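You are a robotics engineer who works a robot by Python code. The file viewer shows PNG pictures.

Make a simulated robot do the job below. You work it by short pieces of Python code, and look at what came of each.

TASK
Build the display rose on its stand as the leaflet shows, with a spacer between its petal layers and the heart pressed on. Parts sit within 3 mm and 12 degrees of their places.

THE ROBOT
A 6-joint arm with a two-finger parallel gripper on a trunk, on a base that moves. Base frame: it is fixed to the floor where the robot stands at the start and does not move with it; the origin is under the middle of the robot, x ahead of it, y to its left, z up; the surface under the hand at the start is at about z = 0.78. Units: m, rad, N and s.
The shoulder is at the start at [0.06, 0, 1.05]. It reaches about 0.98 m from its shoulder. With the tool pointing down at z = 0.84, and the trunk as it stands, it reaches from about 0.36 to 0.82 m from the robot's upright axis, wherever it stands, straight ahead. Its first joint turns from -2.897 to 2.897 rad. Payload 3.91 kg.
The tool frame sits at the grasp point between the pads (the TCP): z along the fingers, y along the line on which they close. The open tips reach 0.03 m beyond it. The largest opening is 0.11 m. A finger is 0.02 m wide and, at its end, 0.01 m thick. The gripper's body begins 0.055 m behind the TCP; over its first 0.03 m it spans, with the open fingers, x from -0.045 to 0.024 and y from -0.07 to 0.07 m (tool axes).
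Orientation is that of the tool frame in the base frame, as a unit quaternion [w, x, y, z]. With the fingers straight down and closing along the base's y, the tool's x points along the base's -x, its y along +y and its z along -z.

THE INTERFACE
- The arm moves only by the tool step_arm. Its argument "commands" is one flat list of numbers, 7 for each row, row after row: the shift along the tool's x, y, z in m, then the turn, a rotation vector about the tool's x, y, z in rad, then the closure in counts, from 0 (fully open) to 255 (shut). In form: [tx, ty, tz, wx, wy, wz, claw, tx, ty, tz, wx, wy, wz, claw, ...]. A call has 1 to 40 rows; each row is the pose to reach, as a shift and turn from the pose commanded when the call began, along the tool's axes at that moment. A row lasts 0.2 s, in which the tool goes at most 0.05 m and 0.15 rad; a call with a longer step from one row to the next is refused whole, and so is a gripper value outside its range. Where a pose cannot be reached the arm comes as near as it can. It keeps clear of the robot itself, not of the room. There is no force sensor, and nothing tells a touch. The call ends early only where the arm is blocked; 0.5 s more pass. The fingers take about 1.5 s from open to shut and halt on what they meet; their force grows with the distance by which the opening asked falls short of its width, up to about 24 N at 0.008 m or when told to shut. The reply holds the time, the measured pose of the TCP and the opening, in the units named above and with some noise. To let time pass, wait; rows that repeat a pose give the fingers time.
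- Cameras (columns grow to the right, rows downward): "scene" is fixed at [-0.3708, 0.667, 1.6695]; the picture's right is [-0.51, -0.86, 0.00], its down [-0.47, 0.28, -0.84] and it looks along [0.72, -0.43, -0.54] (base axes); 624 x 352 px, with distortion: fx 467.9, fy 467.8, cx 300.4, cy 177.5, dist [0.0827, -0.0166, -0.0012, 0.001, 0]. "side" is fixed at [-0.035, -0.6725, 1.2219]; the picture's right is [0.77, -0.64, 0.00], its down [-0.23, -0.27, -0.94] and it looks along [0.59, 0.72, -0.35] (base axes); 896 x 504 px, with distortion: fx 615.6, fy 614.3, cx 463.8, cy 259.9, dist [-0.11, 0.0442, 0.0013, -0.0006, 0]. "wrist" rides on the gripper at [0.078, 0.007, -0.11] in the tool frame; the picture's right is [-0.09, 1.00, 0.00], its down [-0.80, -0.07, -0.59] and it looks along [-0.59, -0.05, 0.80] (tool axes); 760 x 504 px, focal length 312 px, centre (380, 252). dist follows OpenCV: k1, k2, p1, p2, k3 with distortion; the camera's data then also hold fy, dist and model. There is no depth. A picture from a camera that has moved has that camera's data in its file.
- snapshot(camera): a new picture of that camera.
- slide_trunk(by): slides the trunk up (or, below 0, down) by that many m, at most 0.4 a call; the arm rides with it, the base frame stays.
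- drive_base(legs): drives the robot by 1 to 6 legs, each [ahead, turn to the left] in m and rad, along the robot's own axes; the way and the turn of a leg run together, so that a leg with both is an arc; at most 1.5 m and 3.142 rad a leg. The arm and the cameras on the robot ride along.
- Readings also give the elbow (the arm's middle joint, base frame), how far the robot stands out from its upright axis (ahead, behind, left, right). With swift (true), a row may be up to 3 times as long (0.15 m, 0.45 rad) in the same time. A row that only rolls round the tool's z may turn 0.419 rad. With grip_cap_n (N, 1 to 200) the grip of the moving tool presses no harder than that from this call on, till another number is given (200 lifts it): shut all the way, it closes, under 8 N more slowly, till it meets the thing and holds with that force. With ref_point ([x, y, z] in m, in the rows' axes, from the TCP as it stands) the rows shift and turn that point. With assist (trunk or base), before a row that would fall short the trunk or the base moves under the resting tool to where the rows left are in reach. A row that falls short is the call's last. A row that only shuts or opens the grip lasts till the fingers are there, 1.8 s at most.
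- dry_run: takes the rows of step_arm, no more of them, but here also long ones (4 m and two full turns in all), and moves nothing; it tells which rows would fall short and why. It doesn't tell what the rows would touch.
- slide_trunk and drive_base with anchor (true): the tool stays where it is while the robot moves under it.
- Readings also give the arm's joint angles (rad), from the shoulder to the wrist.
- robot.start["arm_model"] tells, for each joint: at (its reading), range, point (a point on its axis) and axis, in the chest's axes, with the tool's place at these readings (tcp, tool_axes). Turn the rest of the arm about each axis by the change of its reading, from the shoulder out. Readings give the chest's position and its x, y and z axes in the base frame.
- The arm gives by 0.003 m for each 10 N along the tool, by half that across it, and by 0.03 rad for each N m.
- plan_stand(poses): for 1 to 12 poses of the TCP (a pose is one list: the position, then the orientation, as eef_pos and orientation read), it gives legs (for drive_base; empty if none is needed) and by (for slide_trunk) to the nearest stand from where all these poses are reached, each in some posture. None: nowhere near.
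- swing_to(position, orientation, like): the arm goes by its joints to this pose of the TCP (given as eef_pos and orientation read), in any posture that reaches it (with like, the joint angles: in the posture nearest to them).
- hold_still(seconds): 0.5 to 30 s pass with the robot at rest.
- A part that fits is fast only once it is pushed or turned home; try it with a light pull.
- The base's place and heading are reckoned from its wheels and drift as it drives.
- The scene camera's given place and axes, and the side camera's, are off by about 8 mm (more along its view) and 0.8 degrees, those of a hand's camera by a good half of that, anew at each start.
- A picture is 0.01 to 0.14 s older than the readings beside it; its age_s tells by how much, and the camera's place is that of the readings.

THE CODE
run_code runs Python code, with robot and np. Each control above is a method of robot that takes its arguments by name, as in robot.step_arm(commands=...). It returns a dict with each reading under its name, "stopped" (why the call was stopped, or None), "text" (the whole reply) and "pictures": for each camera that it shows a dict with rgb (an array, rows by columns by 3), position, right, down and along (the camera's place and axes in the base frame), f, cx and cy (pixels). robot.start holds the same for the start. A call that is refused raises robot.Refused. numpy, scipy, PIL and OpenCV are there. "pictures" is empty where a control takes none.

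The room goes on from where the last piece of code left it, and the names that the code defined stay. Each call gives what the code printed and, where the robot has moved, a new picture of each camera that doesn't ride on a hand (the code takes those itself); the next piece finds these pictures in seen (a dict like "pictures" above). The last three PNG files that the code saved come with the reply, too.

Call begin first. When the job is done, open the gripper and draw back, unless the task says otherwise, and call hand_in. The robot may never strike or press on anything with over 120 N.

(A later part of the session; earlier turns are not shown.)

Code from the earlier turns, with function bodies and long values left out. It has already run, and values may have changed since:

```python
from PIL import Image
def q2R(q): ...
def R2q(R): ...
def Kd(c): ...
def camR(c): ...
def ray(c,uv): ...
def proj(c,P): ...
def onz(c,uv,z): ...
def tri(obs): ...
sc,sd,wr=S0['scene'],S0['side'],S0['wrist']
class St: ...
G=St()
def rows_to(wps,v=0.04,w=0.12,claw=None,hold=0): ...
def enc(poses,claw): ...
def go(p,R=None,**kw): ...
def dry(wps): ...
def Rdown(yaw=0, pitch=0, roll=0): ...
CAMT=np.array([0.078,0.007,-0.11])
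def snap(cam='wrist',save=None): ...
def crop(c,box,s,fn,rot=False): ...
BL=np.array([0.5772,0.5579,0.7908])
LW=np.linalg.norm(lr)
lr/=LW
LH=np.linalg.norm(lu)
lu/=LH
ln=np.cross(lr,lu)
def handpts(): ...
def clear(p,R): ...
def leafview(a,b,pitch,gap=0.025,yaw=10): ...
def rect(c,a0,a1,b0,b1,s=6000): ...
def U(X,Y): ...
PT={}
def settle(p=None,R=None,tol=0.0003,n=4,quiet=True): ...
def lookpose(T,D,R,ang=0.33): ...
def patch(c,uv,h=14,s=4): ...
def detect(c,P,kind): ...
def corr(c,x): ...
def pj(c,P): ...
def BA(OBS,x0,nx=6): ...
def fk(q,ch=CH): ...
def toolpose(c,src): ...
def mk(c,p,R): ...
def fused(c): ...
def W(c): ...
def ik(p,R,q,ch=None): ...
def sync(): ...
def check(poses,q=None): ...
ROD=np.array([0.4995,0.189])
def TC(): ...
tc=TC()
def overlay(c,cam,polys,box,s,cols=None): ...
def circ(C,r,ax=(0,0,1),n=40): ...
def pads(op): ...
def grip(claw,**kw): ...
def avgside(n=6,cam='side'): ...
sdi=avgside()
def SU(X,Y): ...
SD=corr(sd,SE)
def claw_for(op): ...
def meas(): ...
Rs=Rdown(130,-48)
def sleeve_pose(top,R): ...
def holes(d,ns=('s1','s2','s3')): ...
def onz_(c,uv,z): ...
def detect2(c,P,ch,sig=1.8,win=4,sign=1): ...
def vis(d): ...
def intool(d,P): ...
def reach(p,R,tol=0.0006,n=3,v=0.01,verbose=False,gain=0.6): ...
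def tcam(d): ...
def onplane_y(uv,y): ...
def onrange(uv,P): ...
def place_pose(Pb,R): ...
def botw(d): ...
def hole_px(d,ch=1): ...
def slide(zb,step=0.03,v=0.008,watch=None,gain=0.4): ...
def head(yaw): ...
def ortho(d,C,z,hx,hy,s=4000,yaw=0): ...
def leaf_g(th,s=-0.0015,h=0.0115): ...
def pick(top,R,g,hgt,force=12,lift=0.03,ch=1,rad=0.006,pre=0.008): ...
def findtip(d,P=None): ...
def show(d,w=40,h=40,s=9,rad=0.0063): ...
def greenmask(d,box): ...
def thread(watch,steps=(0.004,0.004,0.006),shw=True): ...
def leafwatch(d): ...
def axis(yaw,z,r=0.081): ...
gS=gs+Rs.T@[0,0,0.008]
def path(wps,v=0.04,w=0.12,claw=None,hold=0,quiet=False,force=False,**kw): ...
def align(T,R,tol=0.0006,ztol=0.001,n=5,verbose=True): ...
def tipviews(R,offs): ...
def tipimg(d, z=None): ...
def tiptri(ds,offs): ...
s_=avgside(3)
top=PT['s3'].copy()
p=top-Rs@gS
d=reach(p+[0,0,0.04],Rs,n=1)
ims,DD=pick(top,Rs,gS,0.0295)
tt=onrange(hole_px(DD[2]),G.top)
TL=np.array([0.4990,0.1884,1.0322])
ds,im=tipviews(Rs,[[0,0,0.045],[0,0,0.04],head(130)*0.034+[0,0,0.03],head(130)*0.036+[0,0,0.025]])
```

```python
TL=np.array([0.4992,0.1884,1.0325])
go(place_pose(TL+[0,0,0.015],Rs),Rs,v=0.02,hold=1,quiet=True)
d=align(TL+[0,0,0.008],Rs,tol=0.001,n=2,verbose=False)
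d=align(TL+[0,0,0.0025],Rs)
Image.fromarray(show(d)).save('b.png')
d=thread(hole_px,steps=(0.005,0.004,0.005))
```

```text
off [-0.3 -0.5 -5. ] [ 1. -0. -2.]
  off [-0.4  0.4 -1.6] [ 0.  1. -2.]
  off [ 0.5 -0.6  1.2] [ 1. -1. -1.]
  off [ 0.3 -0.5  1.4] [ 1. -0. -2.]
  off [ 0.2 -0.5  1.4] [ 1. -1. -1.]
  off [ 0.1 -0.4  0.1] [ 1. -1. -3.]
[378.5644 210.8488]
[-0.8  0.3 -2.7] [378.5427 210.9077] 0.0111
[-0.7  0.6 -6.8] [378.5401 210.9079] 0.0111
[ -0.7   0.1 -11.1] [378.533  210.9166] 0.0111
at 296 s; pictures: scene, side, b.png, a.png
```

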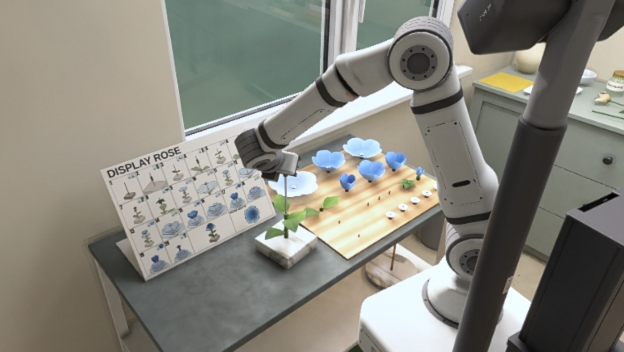

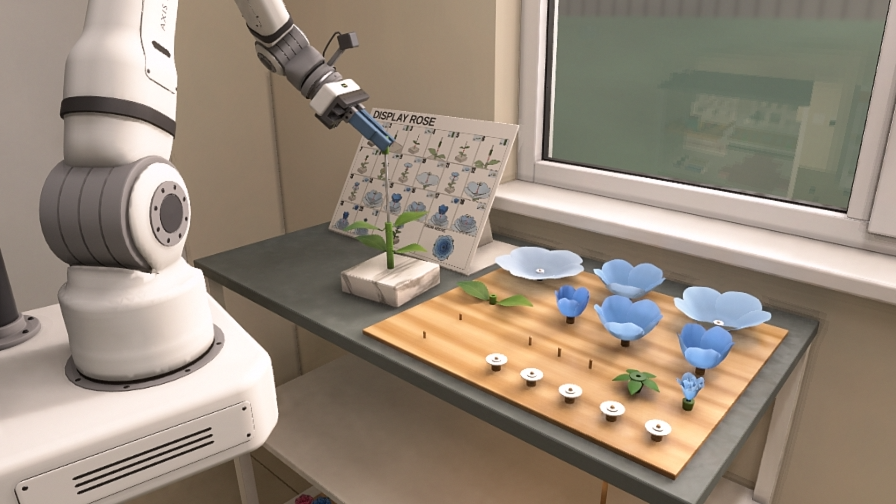

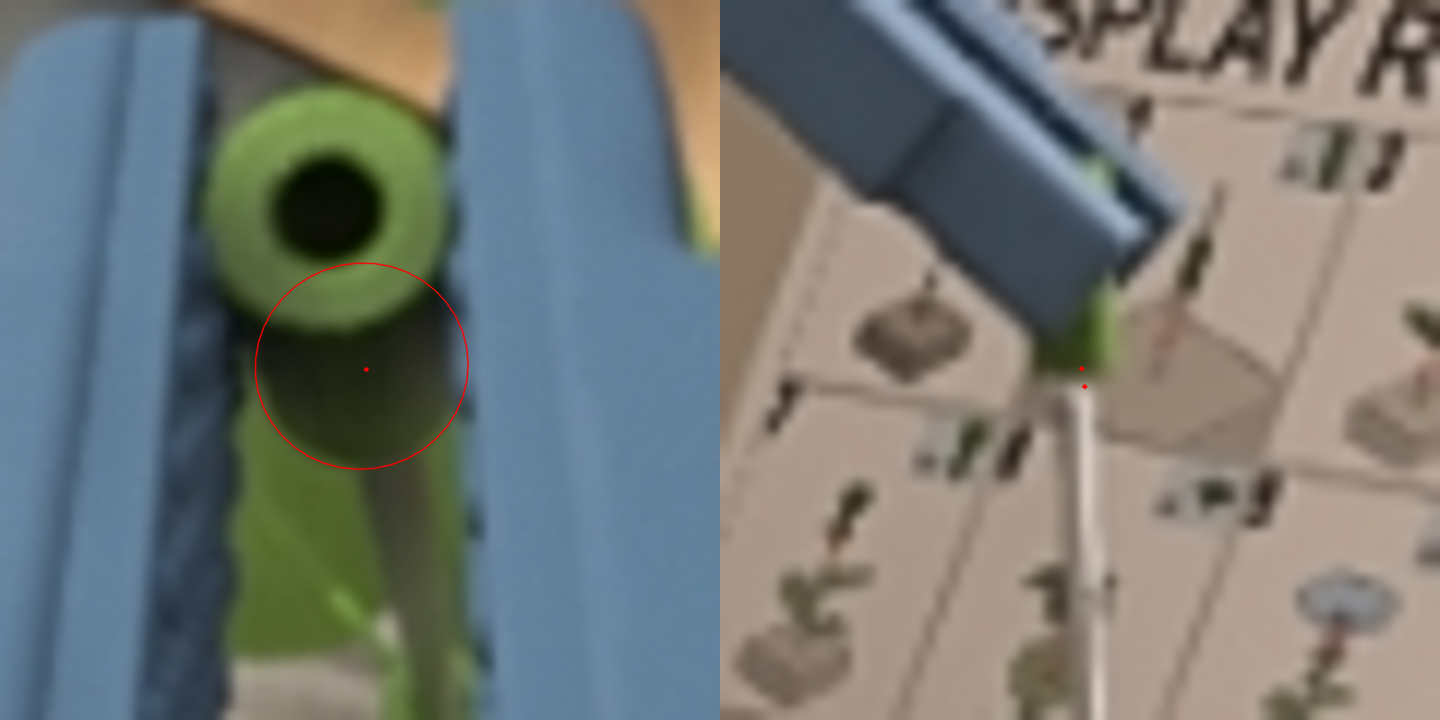

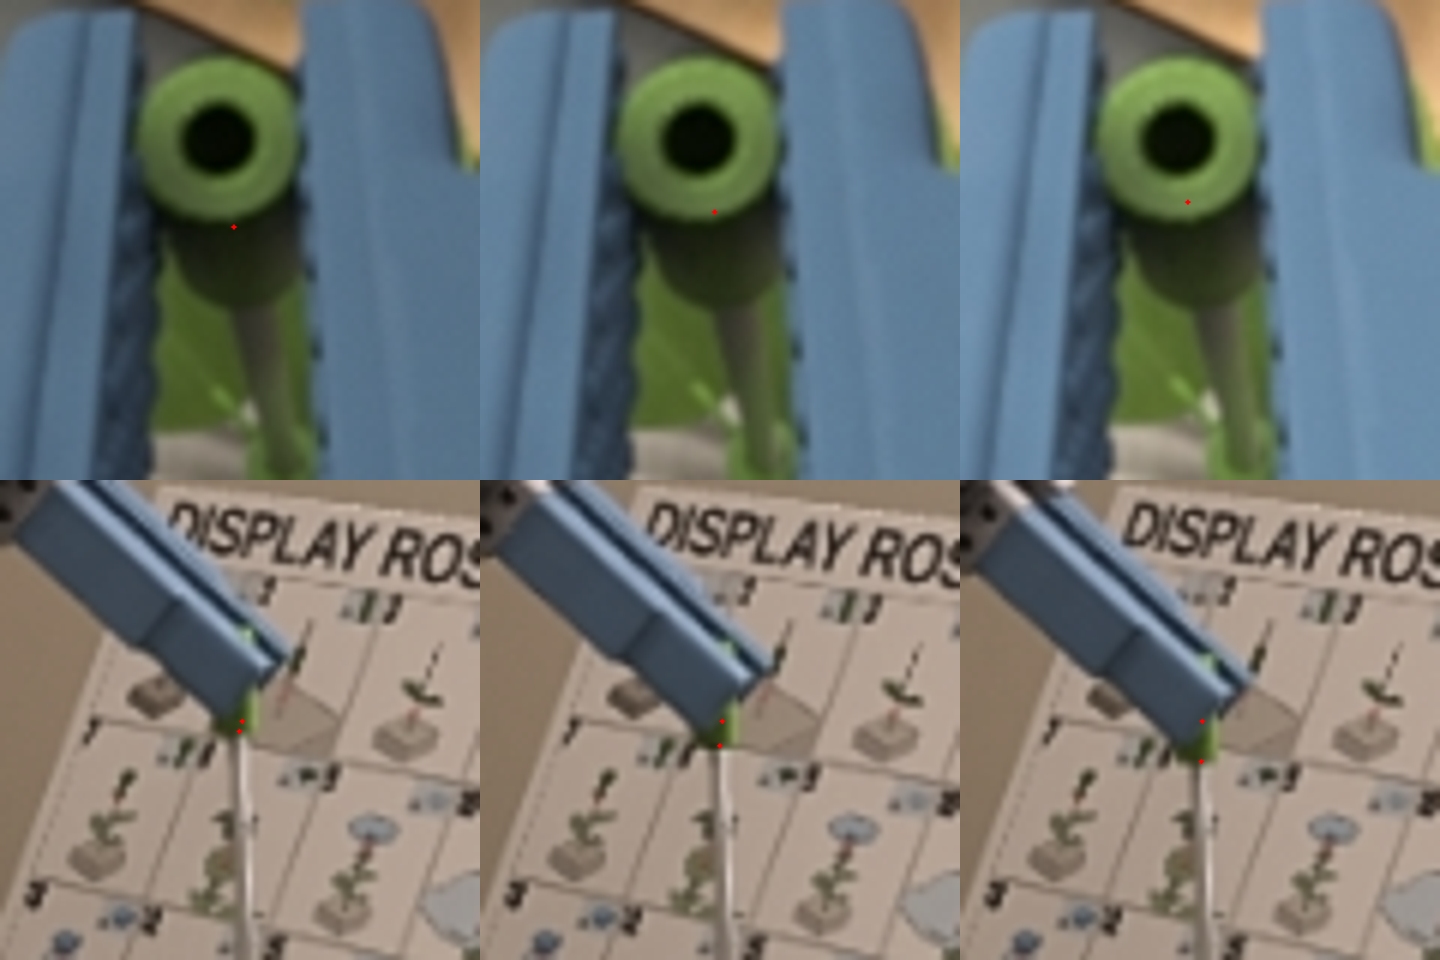

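```python
d=slide(0.909,gain=0.15)
d=slide(0.9022,v=0.003,gain=0)
print(grip(200))
path([(G.p+[0,0,0.015],None,0.008),(G.p+head(130)*0.035+[0,0,0.06],None,0.015)],hold=1)
d=meas(); s_=avgside(3)
Image.fromarray(np.hstack([overlay(d,d,[axis(-71.8,0.864),axis(-11.8,0.905)],(260,40,500,280),3),overlay(s_,SD,[np.r_[TL[:2],z] for z in(0.847,0.86,0.888,0.901,0.929)],(340,185,450,275),8)])).save('a.png')
Rl3=Rdown(-80.4,-30); gl3=leaf_g(30,s=-0.003,h=0.011); print(gl3)
top=PT['l3'].copy(); top[2]=0.8002; p=top-Rl3@gl3
path([(G.p+[0,0,0.14],None),([0.54,0.05,1.13],Rdown(40,0))],quiet=True)
path([([0.58,-0.02,1.0],Rdown(-40,-15)),(p+[0,0,0.08],Rl3),(p+[0,0,0.03],Rl3,0.015)],hold=1)
d=reach(p+[0,0,0.03],Rl3,n=1)
Image.fromarray(overlay(d,d,[circ(top,0.006),circ(top-[0,0,0.0145],0.006)],(280,70,480,310),3)).save('b.png')
```

```text
z 0.9901 off [-0.5  0.1] cmd [-1.7  1.3] 0.0111 
z 0.9611 off [-0.8  0.8] cmd [-1.7  1.3] 0.0111 
z 0.9304 off [-0.5  0.8] cmd [-1.6  1.2] 0.011 
z 0.9098 off [-0.5  0.5] cmd [-1.5  1.1] 0.011 
z 0.9017 off [0.2 0.5] cmd [-1.5  1.1] 0.011 
0.0242
at [0.4657 0.2283 0.997 ] err mm [ 0.6 -1.   1.9] rot [-0.001  0.002  0.008] open 0.0242 t 304.6
[-0.0019  0.0006  0.022 ]
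at [0.5887 0.0082 0.8502] err mm [ 0.9  0.9 -0.5] rot [0.    0.005 0.004] open 0.0242 t 314.5
at 315 s; pictures: scene, side, a.png, b.png
```

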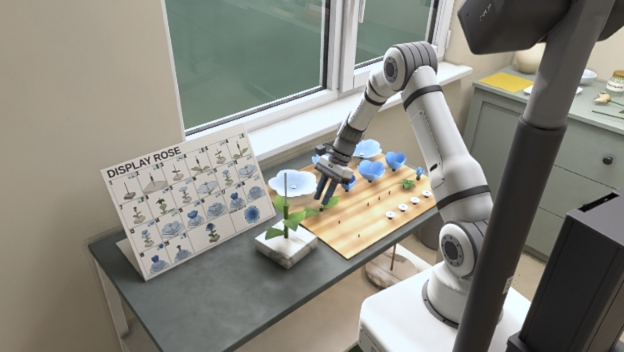

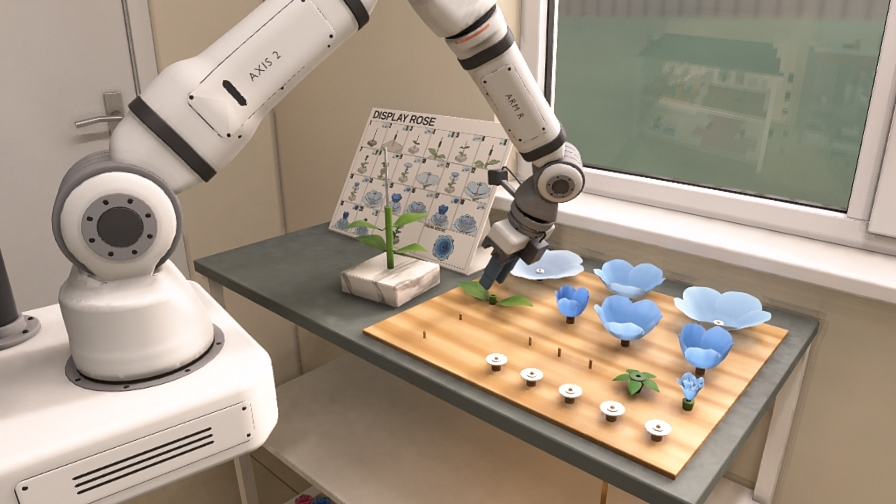

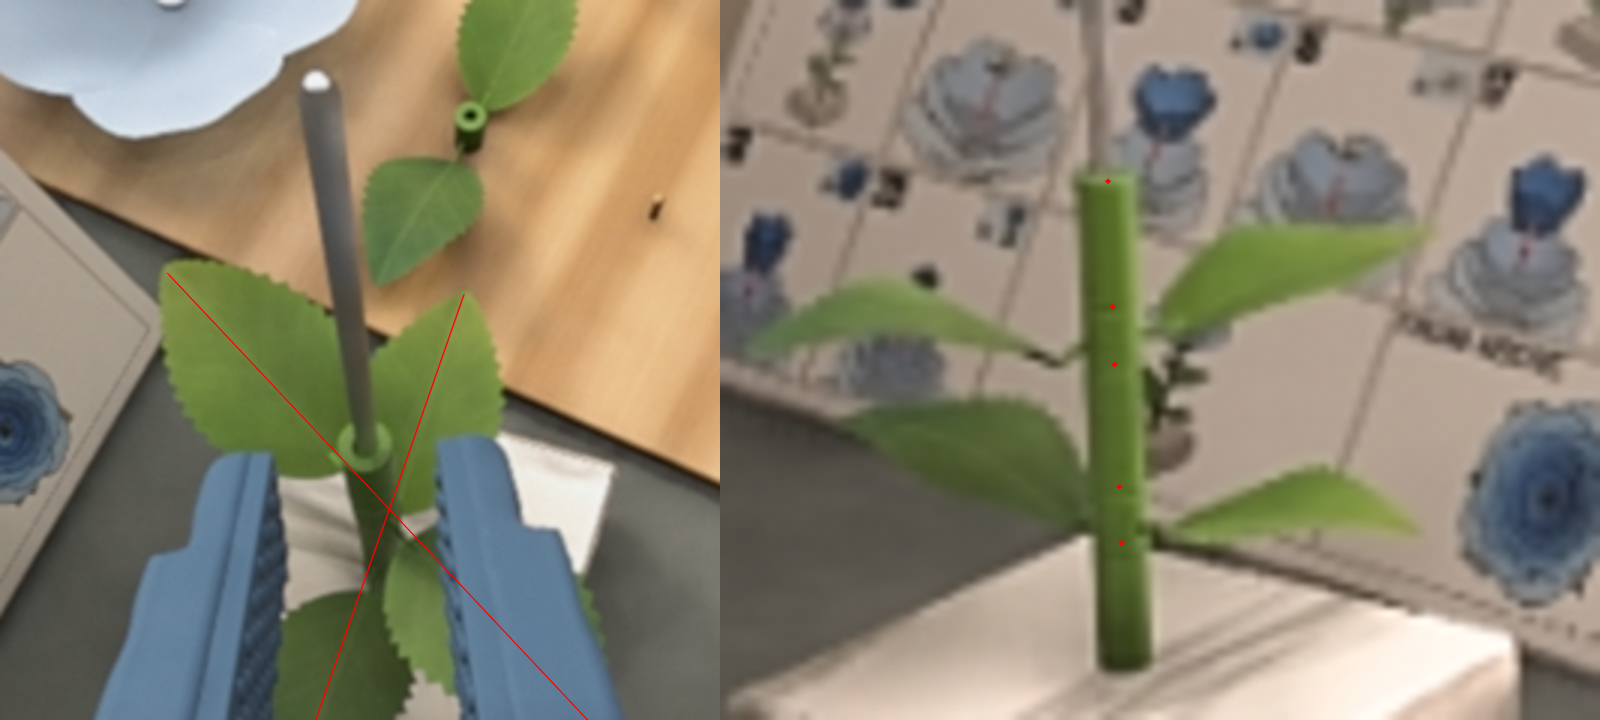

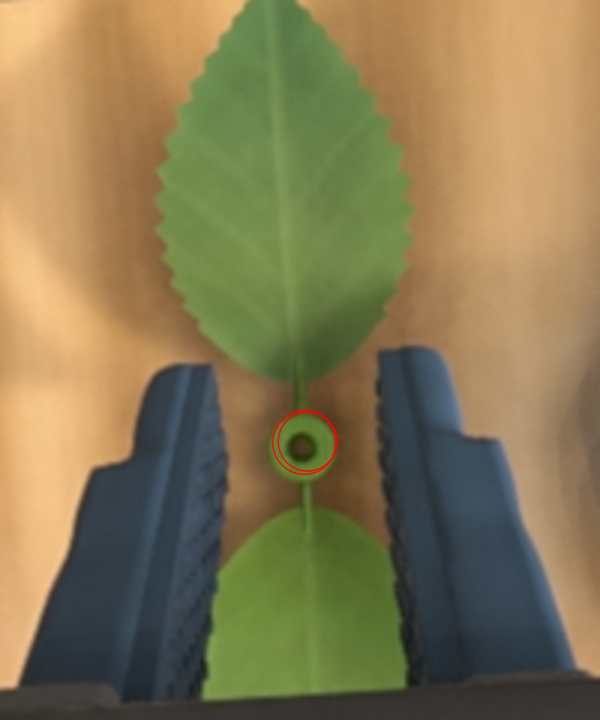

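```python
ims,DD=pick(top,Rl3,gl3,0.0142)
Image.fromarray(np.hstack(ims)).save('a.png')
print([leafwatch(x) for x in DD])
```

```text
grasp err tool [ 0.   0.4 -0.5] world [ 0.4 -0.2  0.5]
closed to 0.0117
opening 0.0117
[array([381.0795, 219.0393]), array([378.4791, 220.19  ]), array([nan, nan])]
[(376.0, 117.1, 40, 11027), (373.0, 118.6, 40, 10707), (373.2, 118.0, 40, 10709)]
at 320 s; pictures: scene, side, a.png
```

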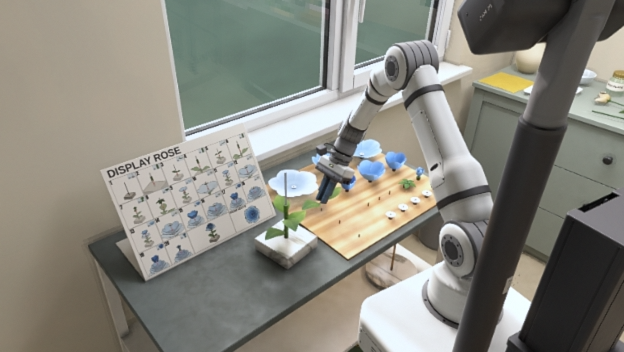

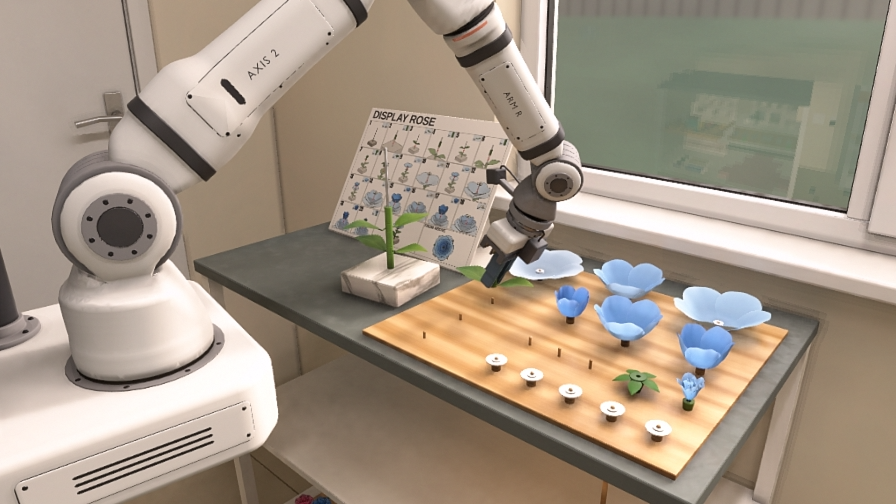

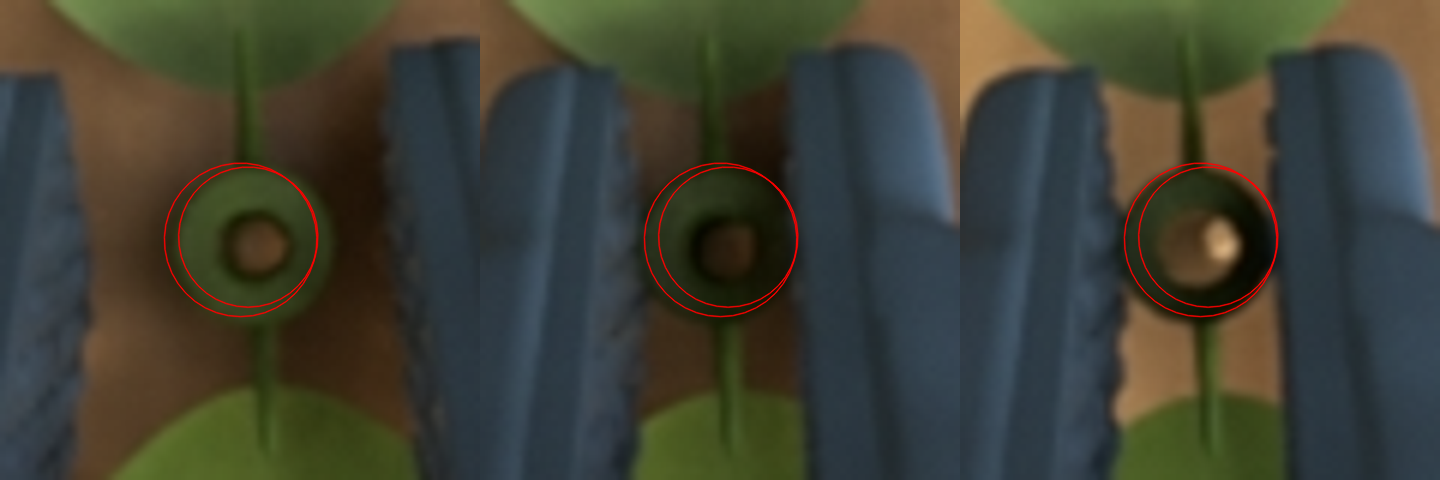

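```python
u=pj(tc,G.top).astype(int); box=np.array([u[0]-40,u[1]-40])
G.bot=onrange(box+np.array([244,246])/6,G.bot); G.top=G.bot+G.up*0.013; print(G.bot)
Rp=Rdown(48.2,-30)
TL=np.array([0.4993,0.1887,1.033])
pf=place_pose(np.r_[ROD,0.929],Rp); print(clear(pf,Rp))
path([(G.p+[0,0,0.26],None),(place_pose(TL+[0,0,0.05],Rp),Rp)],hold=1)
sv=head(48.2+90)
ds,im=tipviews(Rp,[sv*0.05+[0,0,0.02],-sv*0.042+[0,0,0.02],[0,0,0.015]])
d=align(TL+[0,0,0.008],Rp,tol=0.001,n=2,verbose=False)
d=align(TL+[0,0,0.003],Rp)
Image.fromarray(np.hstack([im,tipimg(d)])).save('b.png')
Image.fromarray(show(d)).save('a.png')
```

```text
[-0.0096  0.0006  0.0334]
(np.float64(0.01), np.float64(0.128), np.float64(0.932))
at [0.5054 0.1945 1.1167] err mm [ 1.  -0.9  1.5] rot [0.001 0.005 0.005] open 0.0117 t 326.8
  off [ 0.4 -0.2 -4. ] [-2.  3. -3.]
  off [-1.1  0.   0.5] [-3.  3. -3.]
  off [0.6 0.3 0.2] [-3.  4. -4.]
  off [1.2 0.7 0.3] [-2.  2. -3.]
  off [ 0.9  0.7 -0.9] [-3.  1. -2.]
  off [0.2 0.4 0.1] [-3.  1. -2.]
at 340 s; pictures: scene, side, b.png, a.png
```

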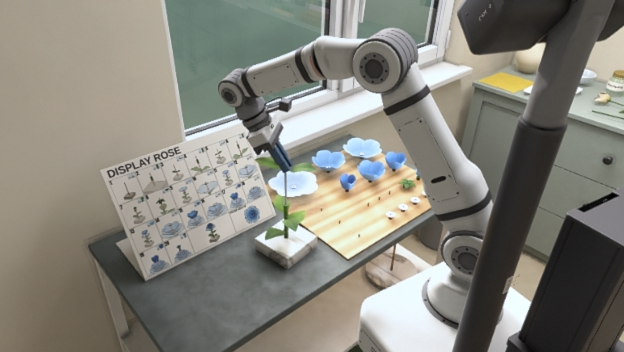

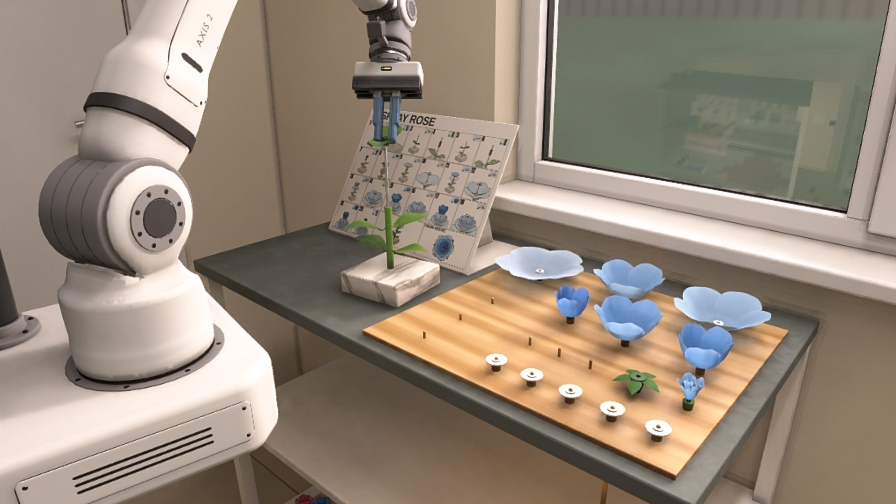

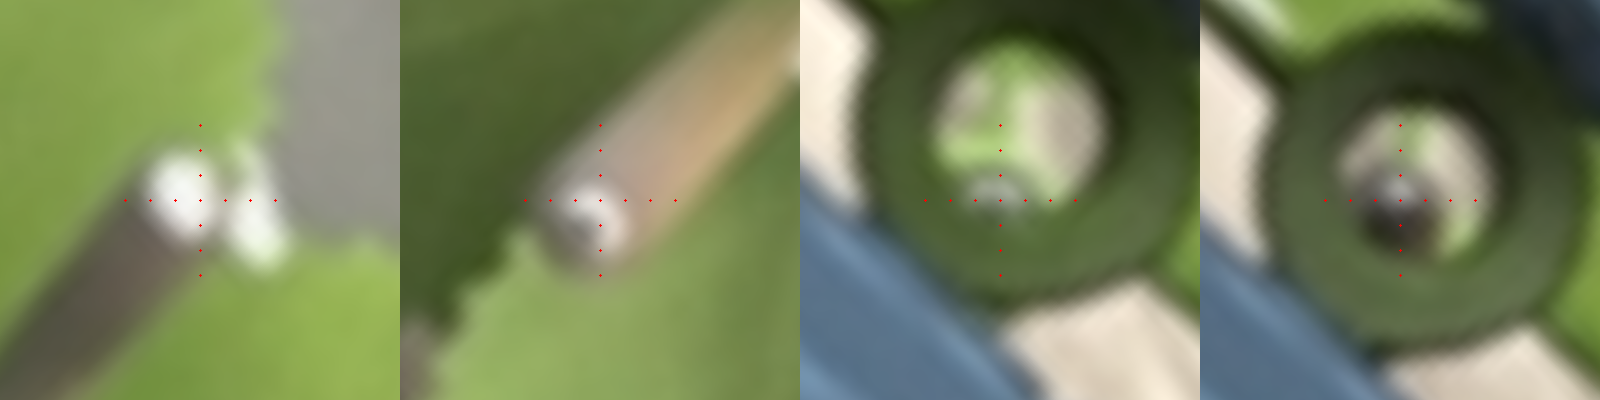

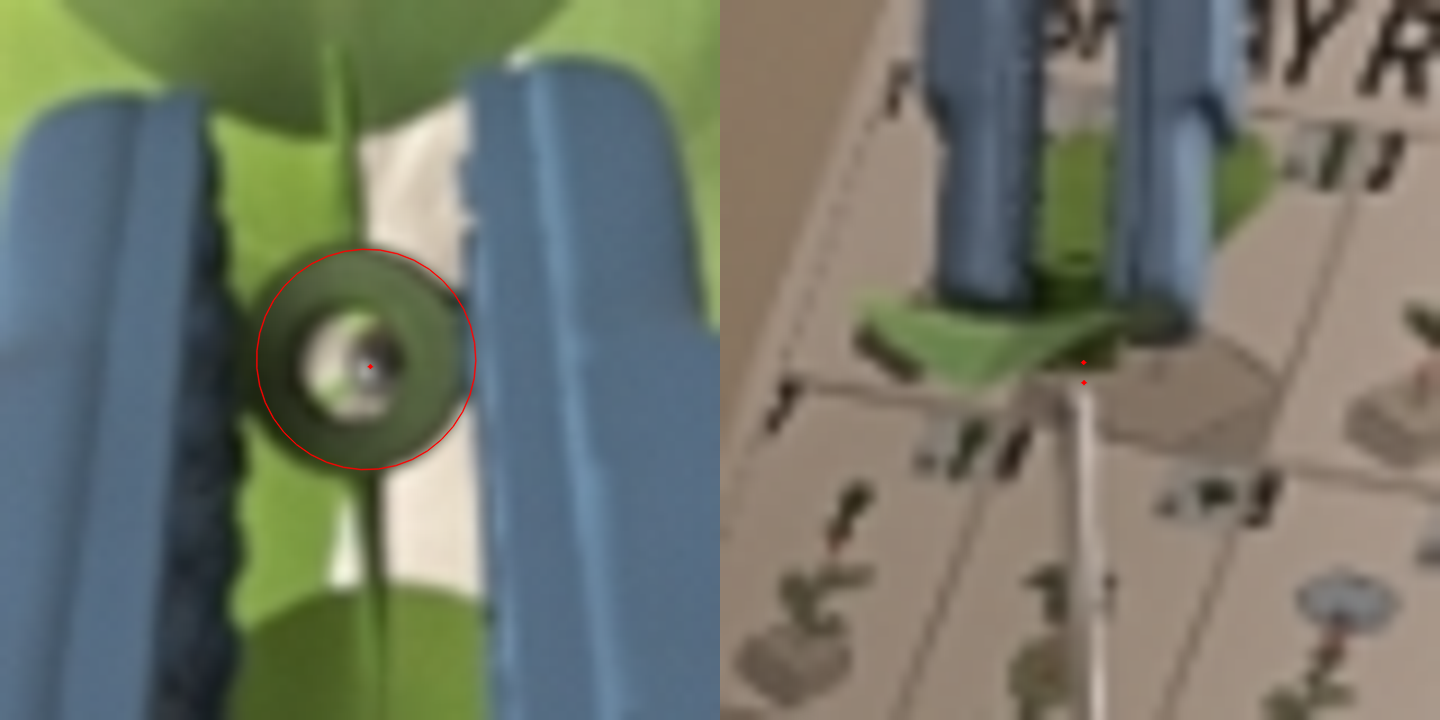

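```python
TL=TL+[-0.0004,0.0003,0]
d=align(TL+[0,0,0.002],Rp,n=3)
d=thread(leafwatch,steps=(0.005,0.004,0.005))
```

```text
off [-0.2  0.7 -0.9] [-3.  1. -2.]
  off [ 0.3 -0.9 -0. ] [-3. -0. -2.]
  off [ 0.  -0.7 -0.1] [-4. -0. -4.]
  off [ 0.5 -0.2  0.6] [-3. -1. -3.]
(375.3, 121.6, 40, 11377)
[ 0.2 -0.1 -1.9] (375.2, 121.6, 40, 11362) 0.0117
[-0.  -0.1 -6.5] (375.3, 121.7, 40, 11411) 0.0117
[ -0.6   0.3 -10.9] (375.3, 121.9, 40, 11427) 0.0117
at 347 s; pictures: scene, side, a.png
```

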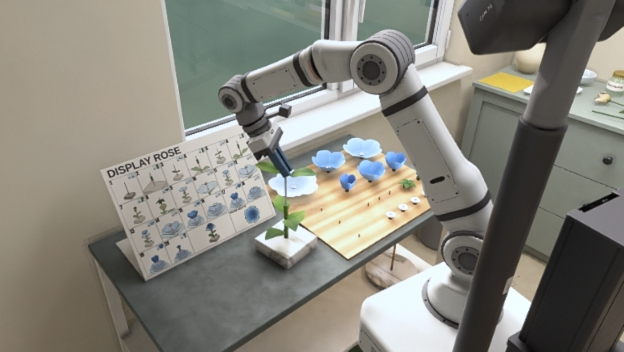

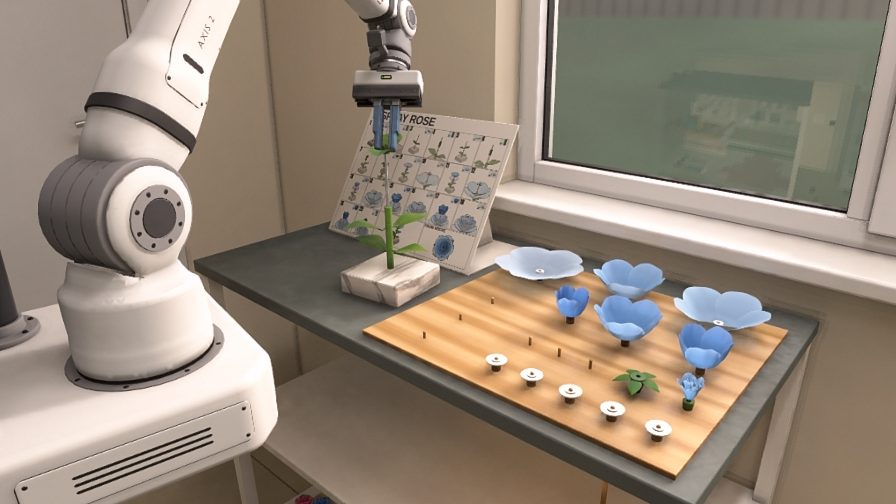

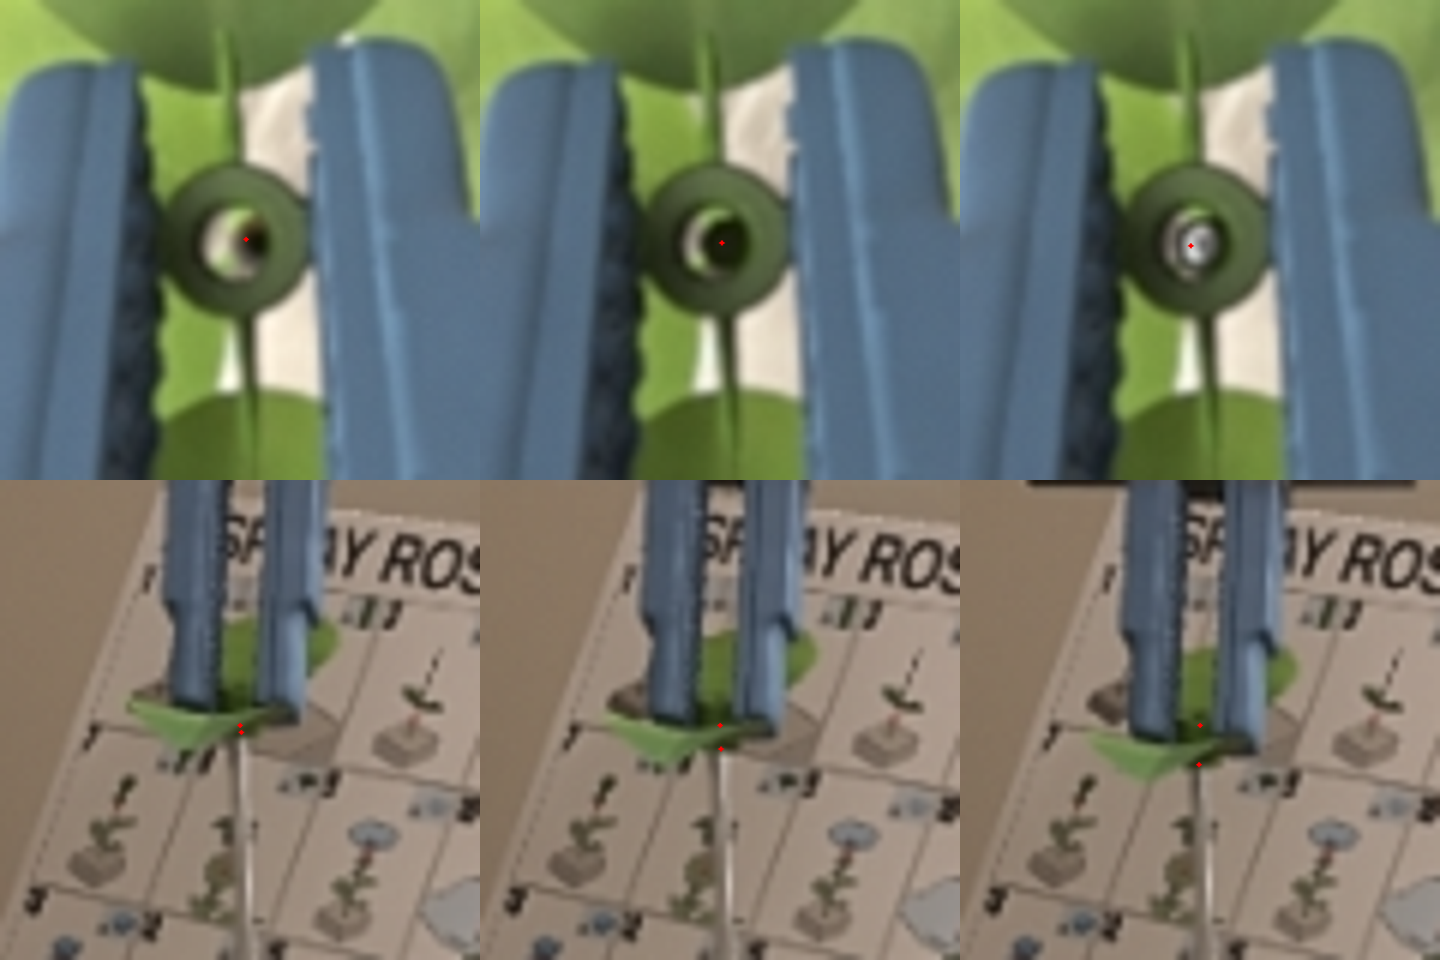

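```python
d=slide(0.937,gain=0.15)
d=slide(0.930,v=0.003,gain=0)
print(grip(205))
path([(G.p+[0,0,0.03],None,0.008),(G.p+[0,0,0.14],None,0.02)],hold=1,quiet=True)
Rv=Rdown(18.2,-12)
def over(P,h,R): return np.r_[P[:2],P[2]+h]-R@CAMT
pv=over(TL,0.17,Rv); print(pv,clear(pv,Rv))
go(pv,Rv,hold=1); d=meas(); s_=avgside(3)
Image.fromarray(np.hstack([overlay(d,d,[axis(-71.8,0.864),axis(-11.8,0.905),axis(48.2,0.946)],(250,0,510,240),3),overlay(s_,SD,[np.r_[TL[:2],z] for z in(0.847,0.86,0.888,0.901,0.929,0.943)],(340,175,450,265),8)])).save('a.png')
```

```text
z 0.9919 off [-0.5  0.7] cmd [-1.1  0.4] 0.0117 
z 0.9603 off [-0.   0.6] cmd [-1.   0.3] 0.012 
z 0.9374 off [-0.4 -0.2] cmd [-1.   0.2] 0.012 
z 0.9304 off [-0.4  0.9] cmd [-1.   0.2] 0.0118 
0.0218
[0.5518 0.199  1.0792] (np.float64(0.07), np.float64(0.179), np.float64(1.048))
at [0.5518 0.199  1.0792] err mm [ 1.3  1.7 -0.4] rot [-0.     0.008 -0.001] open 0.0218 t 357.1
at 357 s; pictures: scene, side, a.png
```

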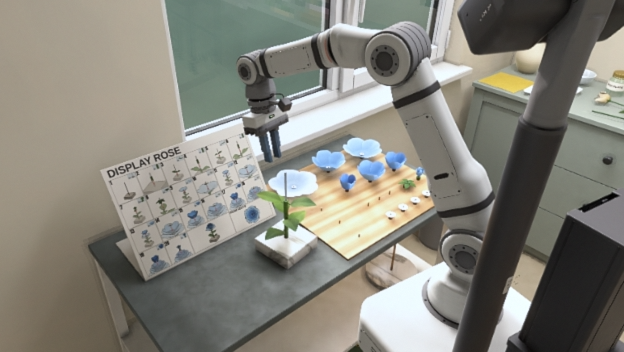

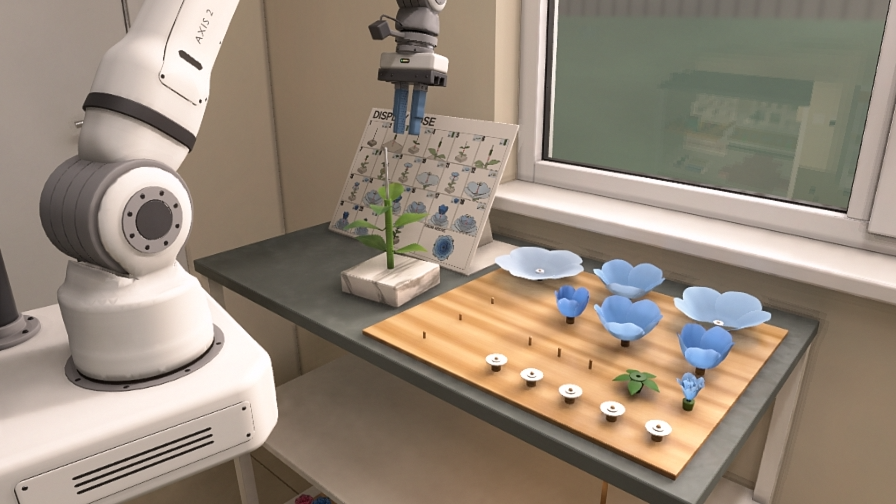

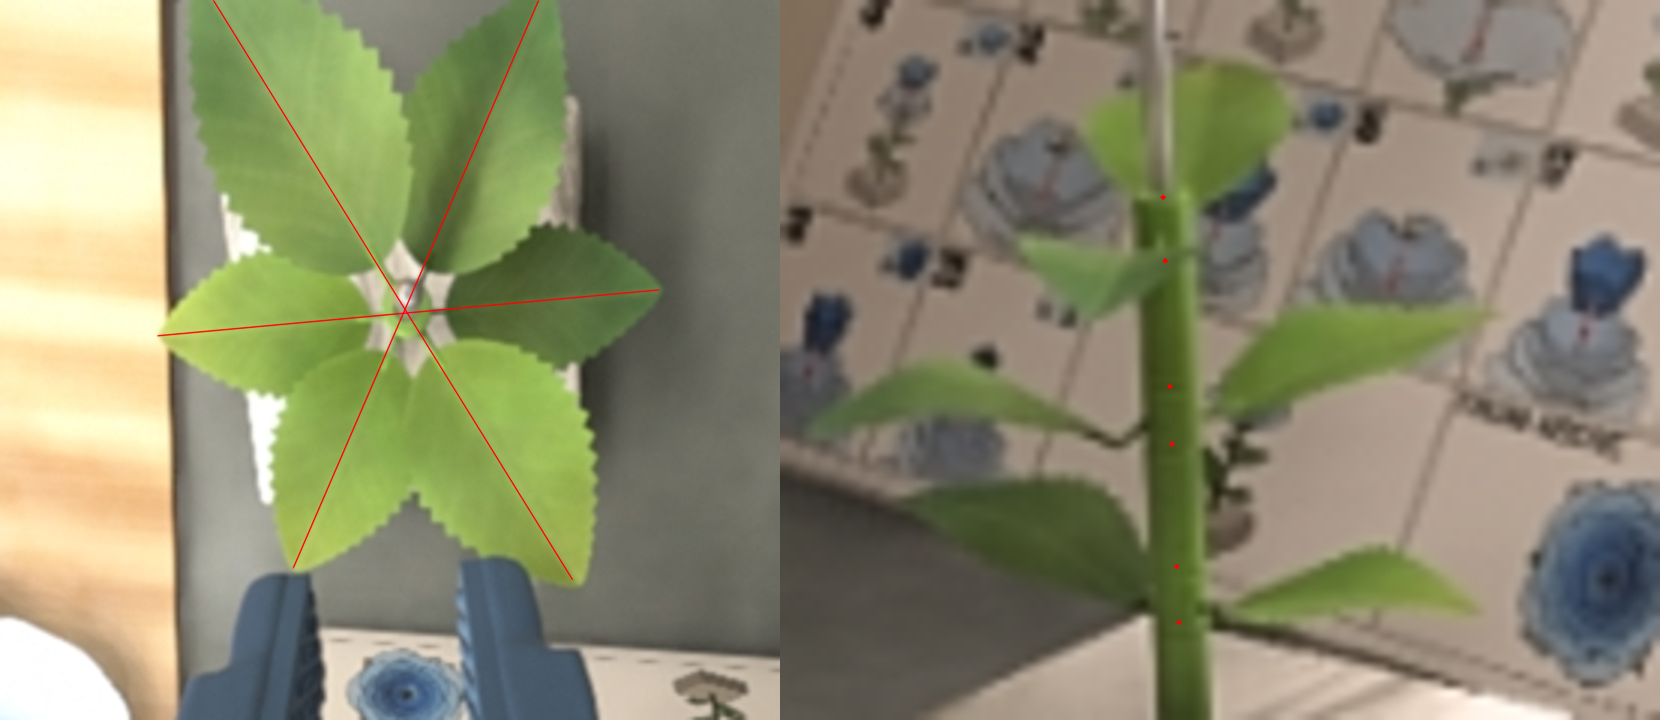

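```python
PT['P1']=np.array([0.722,0.040,0.807]); PT['H']=np.array([0.565,-0.365,0.80])
path([([0.58,0.05,1.1],None)],claw=0,quiet=True)
TOP={}
for n,h,yaw,pit in[('P1',0.24,-20,-16),('P6',0.215,0,-14),('P3',0.23,-75,-16),('P2',0.24,-120,-14),('P4',0.225,-60,-16),('P5',0.225,-70,-16),('H',0.21,-30,-16),('cal',0.19,-10,-16)]:
    R=Rdown(yaw,pit); p=over(PT[n],h,R)
    bad,Q=check(rows_to([(p,R)])[0]); print(n,p,clear(p,R),bad,Q[-1])
    if bad or clear(p,R)[1]<0.0 and p[1]>-0.0: continue
    go(p,R,hold=1,quiet=True); TOP[n]=meas()
ims=[ortho(TOP[n],PT[n],PT[n][2]+0.03,0.085,0.085,2900,0) for n in TOP]
while len(ims)<9: ims.append(ims[0]*0)
Image.fromarray(np.vstack([np.hstack(ims[i*3:i*3+3]) for i in range(3)])).save('a.png')
```

```text
P1 [0.7616 0.0181 0.9198] (np.float64(0.219), np.float64(-0.07), np.float64(0.888)) None [0.0016 1.186  0.     0.6165 0.094  1.6024 0.338 ]
P6 [ 0.6833 -0.1194  0.8951] (np.float64(0.288), np.float64(0.024), np.float64(0.864)) None [ 0.1759  0.9455  0.      1.1697 -0.0444  1.2674 -0.1575]
P3 [ 0.7678 -0.1692  0.9098] (np.float64(0.358), np.float64(-0.066), np.float64(0.878)) None [0.3001 1.2041 0.     0.6065 0.2363 1.4851 0.9704]
P2 [ 0.7484 -0.3195  0.9218] (np.float64(0.5), np.float64(-0.013), np.float64(0.89)) None [0.4998 1.1912 0.     0.5953 0.2501 1.3559 1.5409]
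P4 [ 0.657  -0.2548  0.9036] (np.float64(0.377), np.float64(0.044), np.float64(0.872)) None [0.4521 0.9705 0.     1.0997 0.1606 1.3079 0.5348]
P5 [ 0.6633 -0.3715  0.9045] (np.float64(0.494), np.float64(0.056), np.float64(0.873)) None [0.5985 1.1908 0.     0.6479 0.1616 1.5322 0.5984]
H [ 0.6002 -0.3934  0.8828] (np.float64(0.509), np.float64(0.115), np.float64(0.851)) None [ 0.6211  1.0888  0.      0.9178 -0.0273  1.4131 -0.0895]
cal [ 0.5961 -0.3123  0.8728] (np.float64(0.44), np.float64(0.11), np.float64(0.841)) None [ 0.4986  0.9524  0.      1.2287 -0.0934  1.2274 -0.2808]
at 372 s; pictures: scene, side, a.png
```

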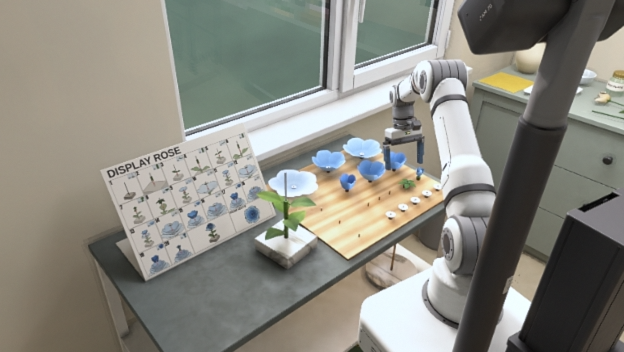

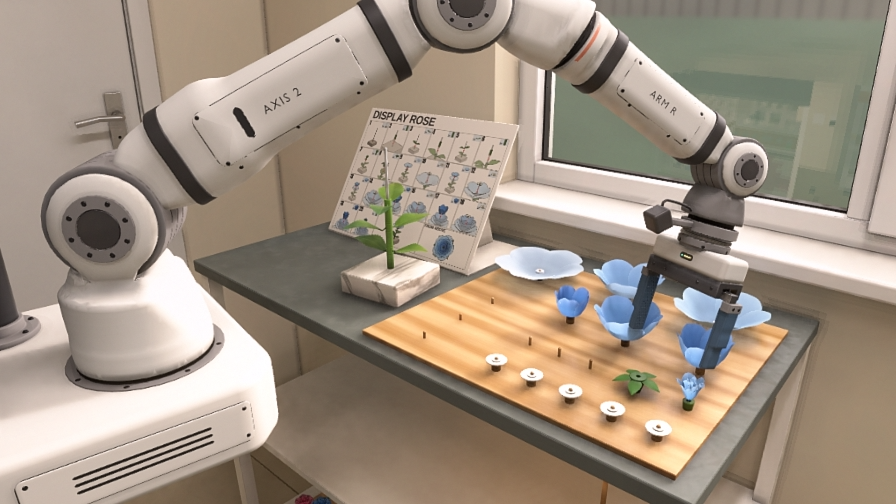

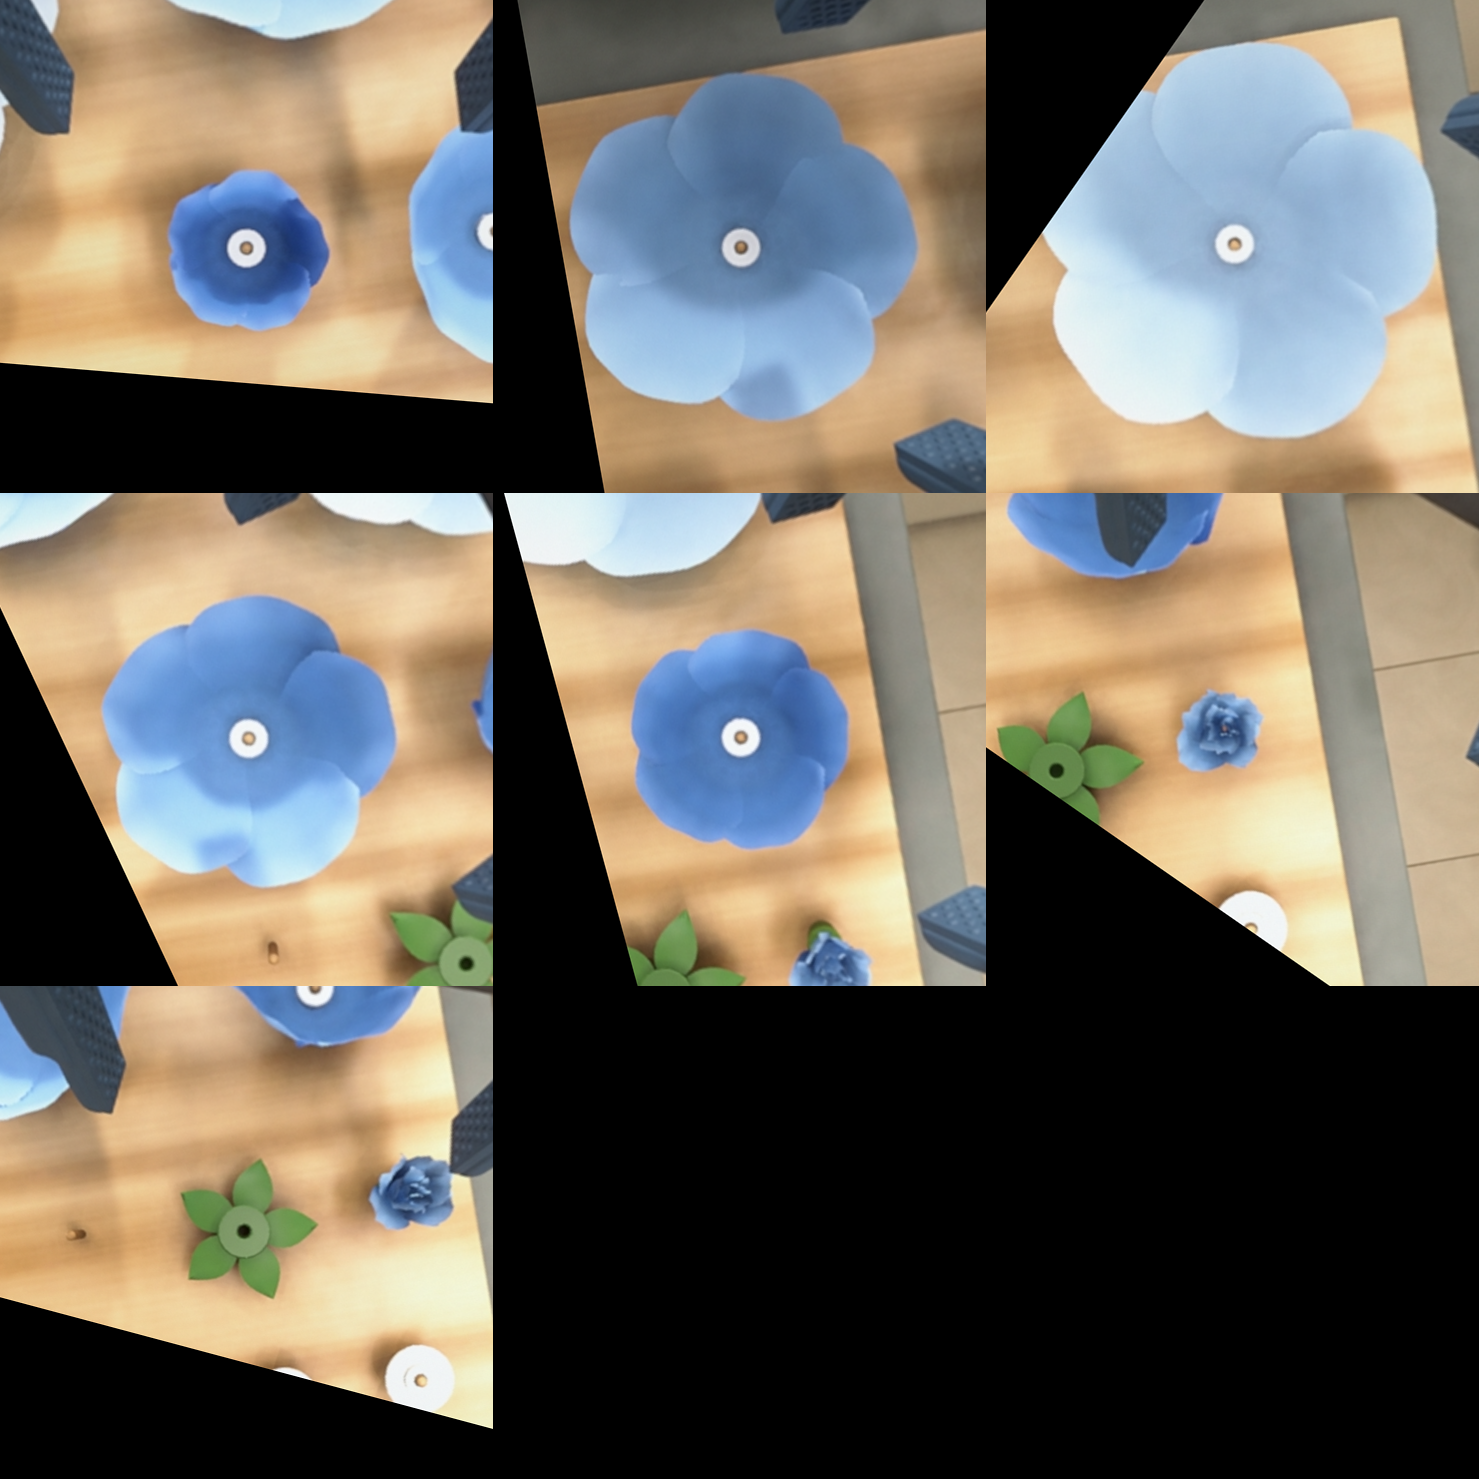

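```python
go(G.p+[0,0,0.09],v=0.015,quiet=True)
s_=avgside(3)
Image.fromarray(np.vstack([np.array(Image.fromarray(x['rgb']).crop((480,235,790,450)).resize((1240,860),Image.BICUBIC))[200:] for x in(sdi,s_)])).save('a.png')
def handpts(op):
    P=[]
    for x in(-0.045,-0.02,0.0,0.026):
        for y in np.linspace(-0.072,0.072,9):
            for z in(-0.055,-0.085,-0.11,-0.13): P.append((x,y,z))
    for z in np.arange(-0.28,-0.13,0.02):
        for a in np.arange(0,6.28,0.5): P.append((0.055*np.cos(a),0.055*np.sin(a),z))
    for x in(0.062,0.085,0.11):
        for y in(-0.015,0.007,0.03):
            for z in(-0.098,-0.125,-0.15): P.append((x,y,z))
    for s in(-1,1):
        for x in(-0.01,0.01):
            for z in(-0.05,-0.03,-0.015,0.003): P+=[(x,s*op/2,z),(x,s*(op/2+0.018),z)]
            for z in(0.016,0.03): P+=[(x,s*op/2,z),(x,s*(op/2+0.01),z)]
    return np.array(P)
OBST={'P1':(PT['P1'][:2],0.08,0.78,0.835),'P2':(PT['P2'][:2],0.07,0.78,0.85),'P3':(PT['P3'][:2],0.058,0.78,0.855),'P4':(PT['P4'][:2],0.05,0.78,0.86),'P5':(PT['P5'][:2],0.038,0.78,0.86),'P6':(PT['P6'][:2],0.029,0.78,0.852),
 'H':(np.array([0.5645,-0.3625]),0.016,0.78,0.845),'cal':(PT['cal'][:2],0.027,0.78,0.811),'rod':(ROD,0.004,0.78,1.034),'leaves':(ROD,0.083,0.78,0.957),'stand':(ROD,0.09,0.78,0.82)}
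for i in range(1,6): OBST['w%d'%i]=(PT['w%d'%i][:2],0.014,0.78,0.804)
def obst_dist(Wp):
    out={}
    for n,(c,r,z0,z1) in OBST.items():
        dr=np.linalg.norm(Wp[:,:2]-c,axis=1)-r; dz=np.maximum(Wp[:,2]-z1,z0-Wp[:,2])
        out[n]=np.where((dr<0)&(dz<0),np.maximum(dr,dz),np.hypot(np.maximum(dr,0),np.maximum(dz,0))).min()
    out['board']=Wp[:,2].min()-0.786
    X=Wp-(BL-[0,0,0.008]); a=X@lr; b=X@lu; n=X@ln
    out['leaflet']=np.sqrt(np.maximum(0,np.maximum(-a,a-LW))**2+np.maximum(0,b-LH)**2+np.maximum(0,n)**2).min()
    out['wall']=0.93-(Wp[:,:2]@head(9.6)[:2]).max()
    return out
G.held=np.zeros((0,3)); G.skip=set()
def sweep(poses,op=None,skip=()):
    op=0.11*(1-G.claw/255) if op is None else op
    if G.claw==255: op=G.last['opening']
    H=np.vstack([handpts(op),G.held]); best={}
    pp=[(G.p,G.R)]+list(poses); al=[]
    for (p0,R0),(p1,R1) in zip(pp[:-1],pp[1:]):
        for t in(0.5,1): al.append((1-t)*(p0+H@R0.T)+t*(p1+H@R1.T))
    d=obst_dist(np.vstack(al))
    return sorted([(round(float(v),4),k) for k,v in d.items() if k not in skip and k not in G.skip])[:3]
_path=path
def path(wps,v=0.04,w=0.12,claw=None,hold=0,quiet=False,margin=0.008,skip=(),**kw):
    poses,cl=rows_to(wps,v,w,claw,hold); s=sweep(poses,None if claw is None else max(0.11*(1-cl/255),G.last['opening']),skip)
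    if s[0][0]<margin: raise RuntimeError('too close: %s'%s)
    return _path(wps,v=v,w=w,claw=claw,hold=hold,quiet=quiet,**kw)
print(onz(SD,(520,180),0.96),tri([(SD,(660,215)),(corr(sc,np.zeros(6)),(420,90))]))
R=Rdown(-60,-14); p=over(PT['P1'],0.25,R); print(p,sweep(rows_to([([0.66,-0.1,0.98],R),(p,R)])[0]))
path([([0.66,-0.1,0.98],R),(p,R)],hold=1); TOP['P1']=meas()
Image.fromarray(ortho(TOP['P1'],PT['P1'],0.83,0.09,0.09,5000,9.6)).save('b.png')
```

```text
[0.7261 0.1044 0.96  ] (array([ 0.562 , -0.3139,  1.0737]), array([0.0532, 0.0532]))
[ 0.7405 -0.006   0.9314] [(0.0649, 'P1'), (0.0664, 'P6'), (0.0704, 'P3')]
at [ 0.7405 -0.006   0.9314] err mm [ 1.6 -0.  -0.5] rot [0.004 0.006 0.003] open 0.1101 t 376.1
at 376 s; pictures: scene, side, a.png, b.png
```

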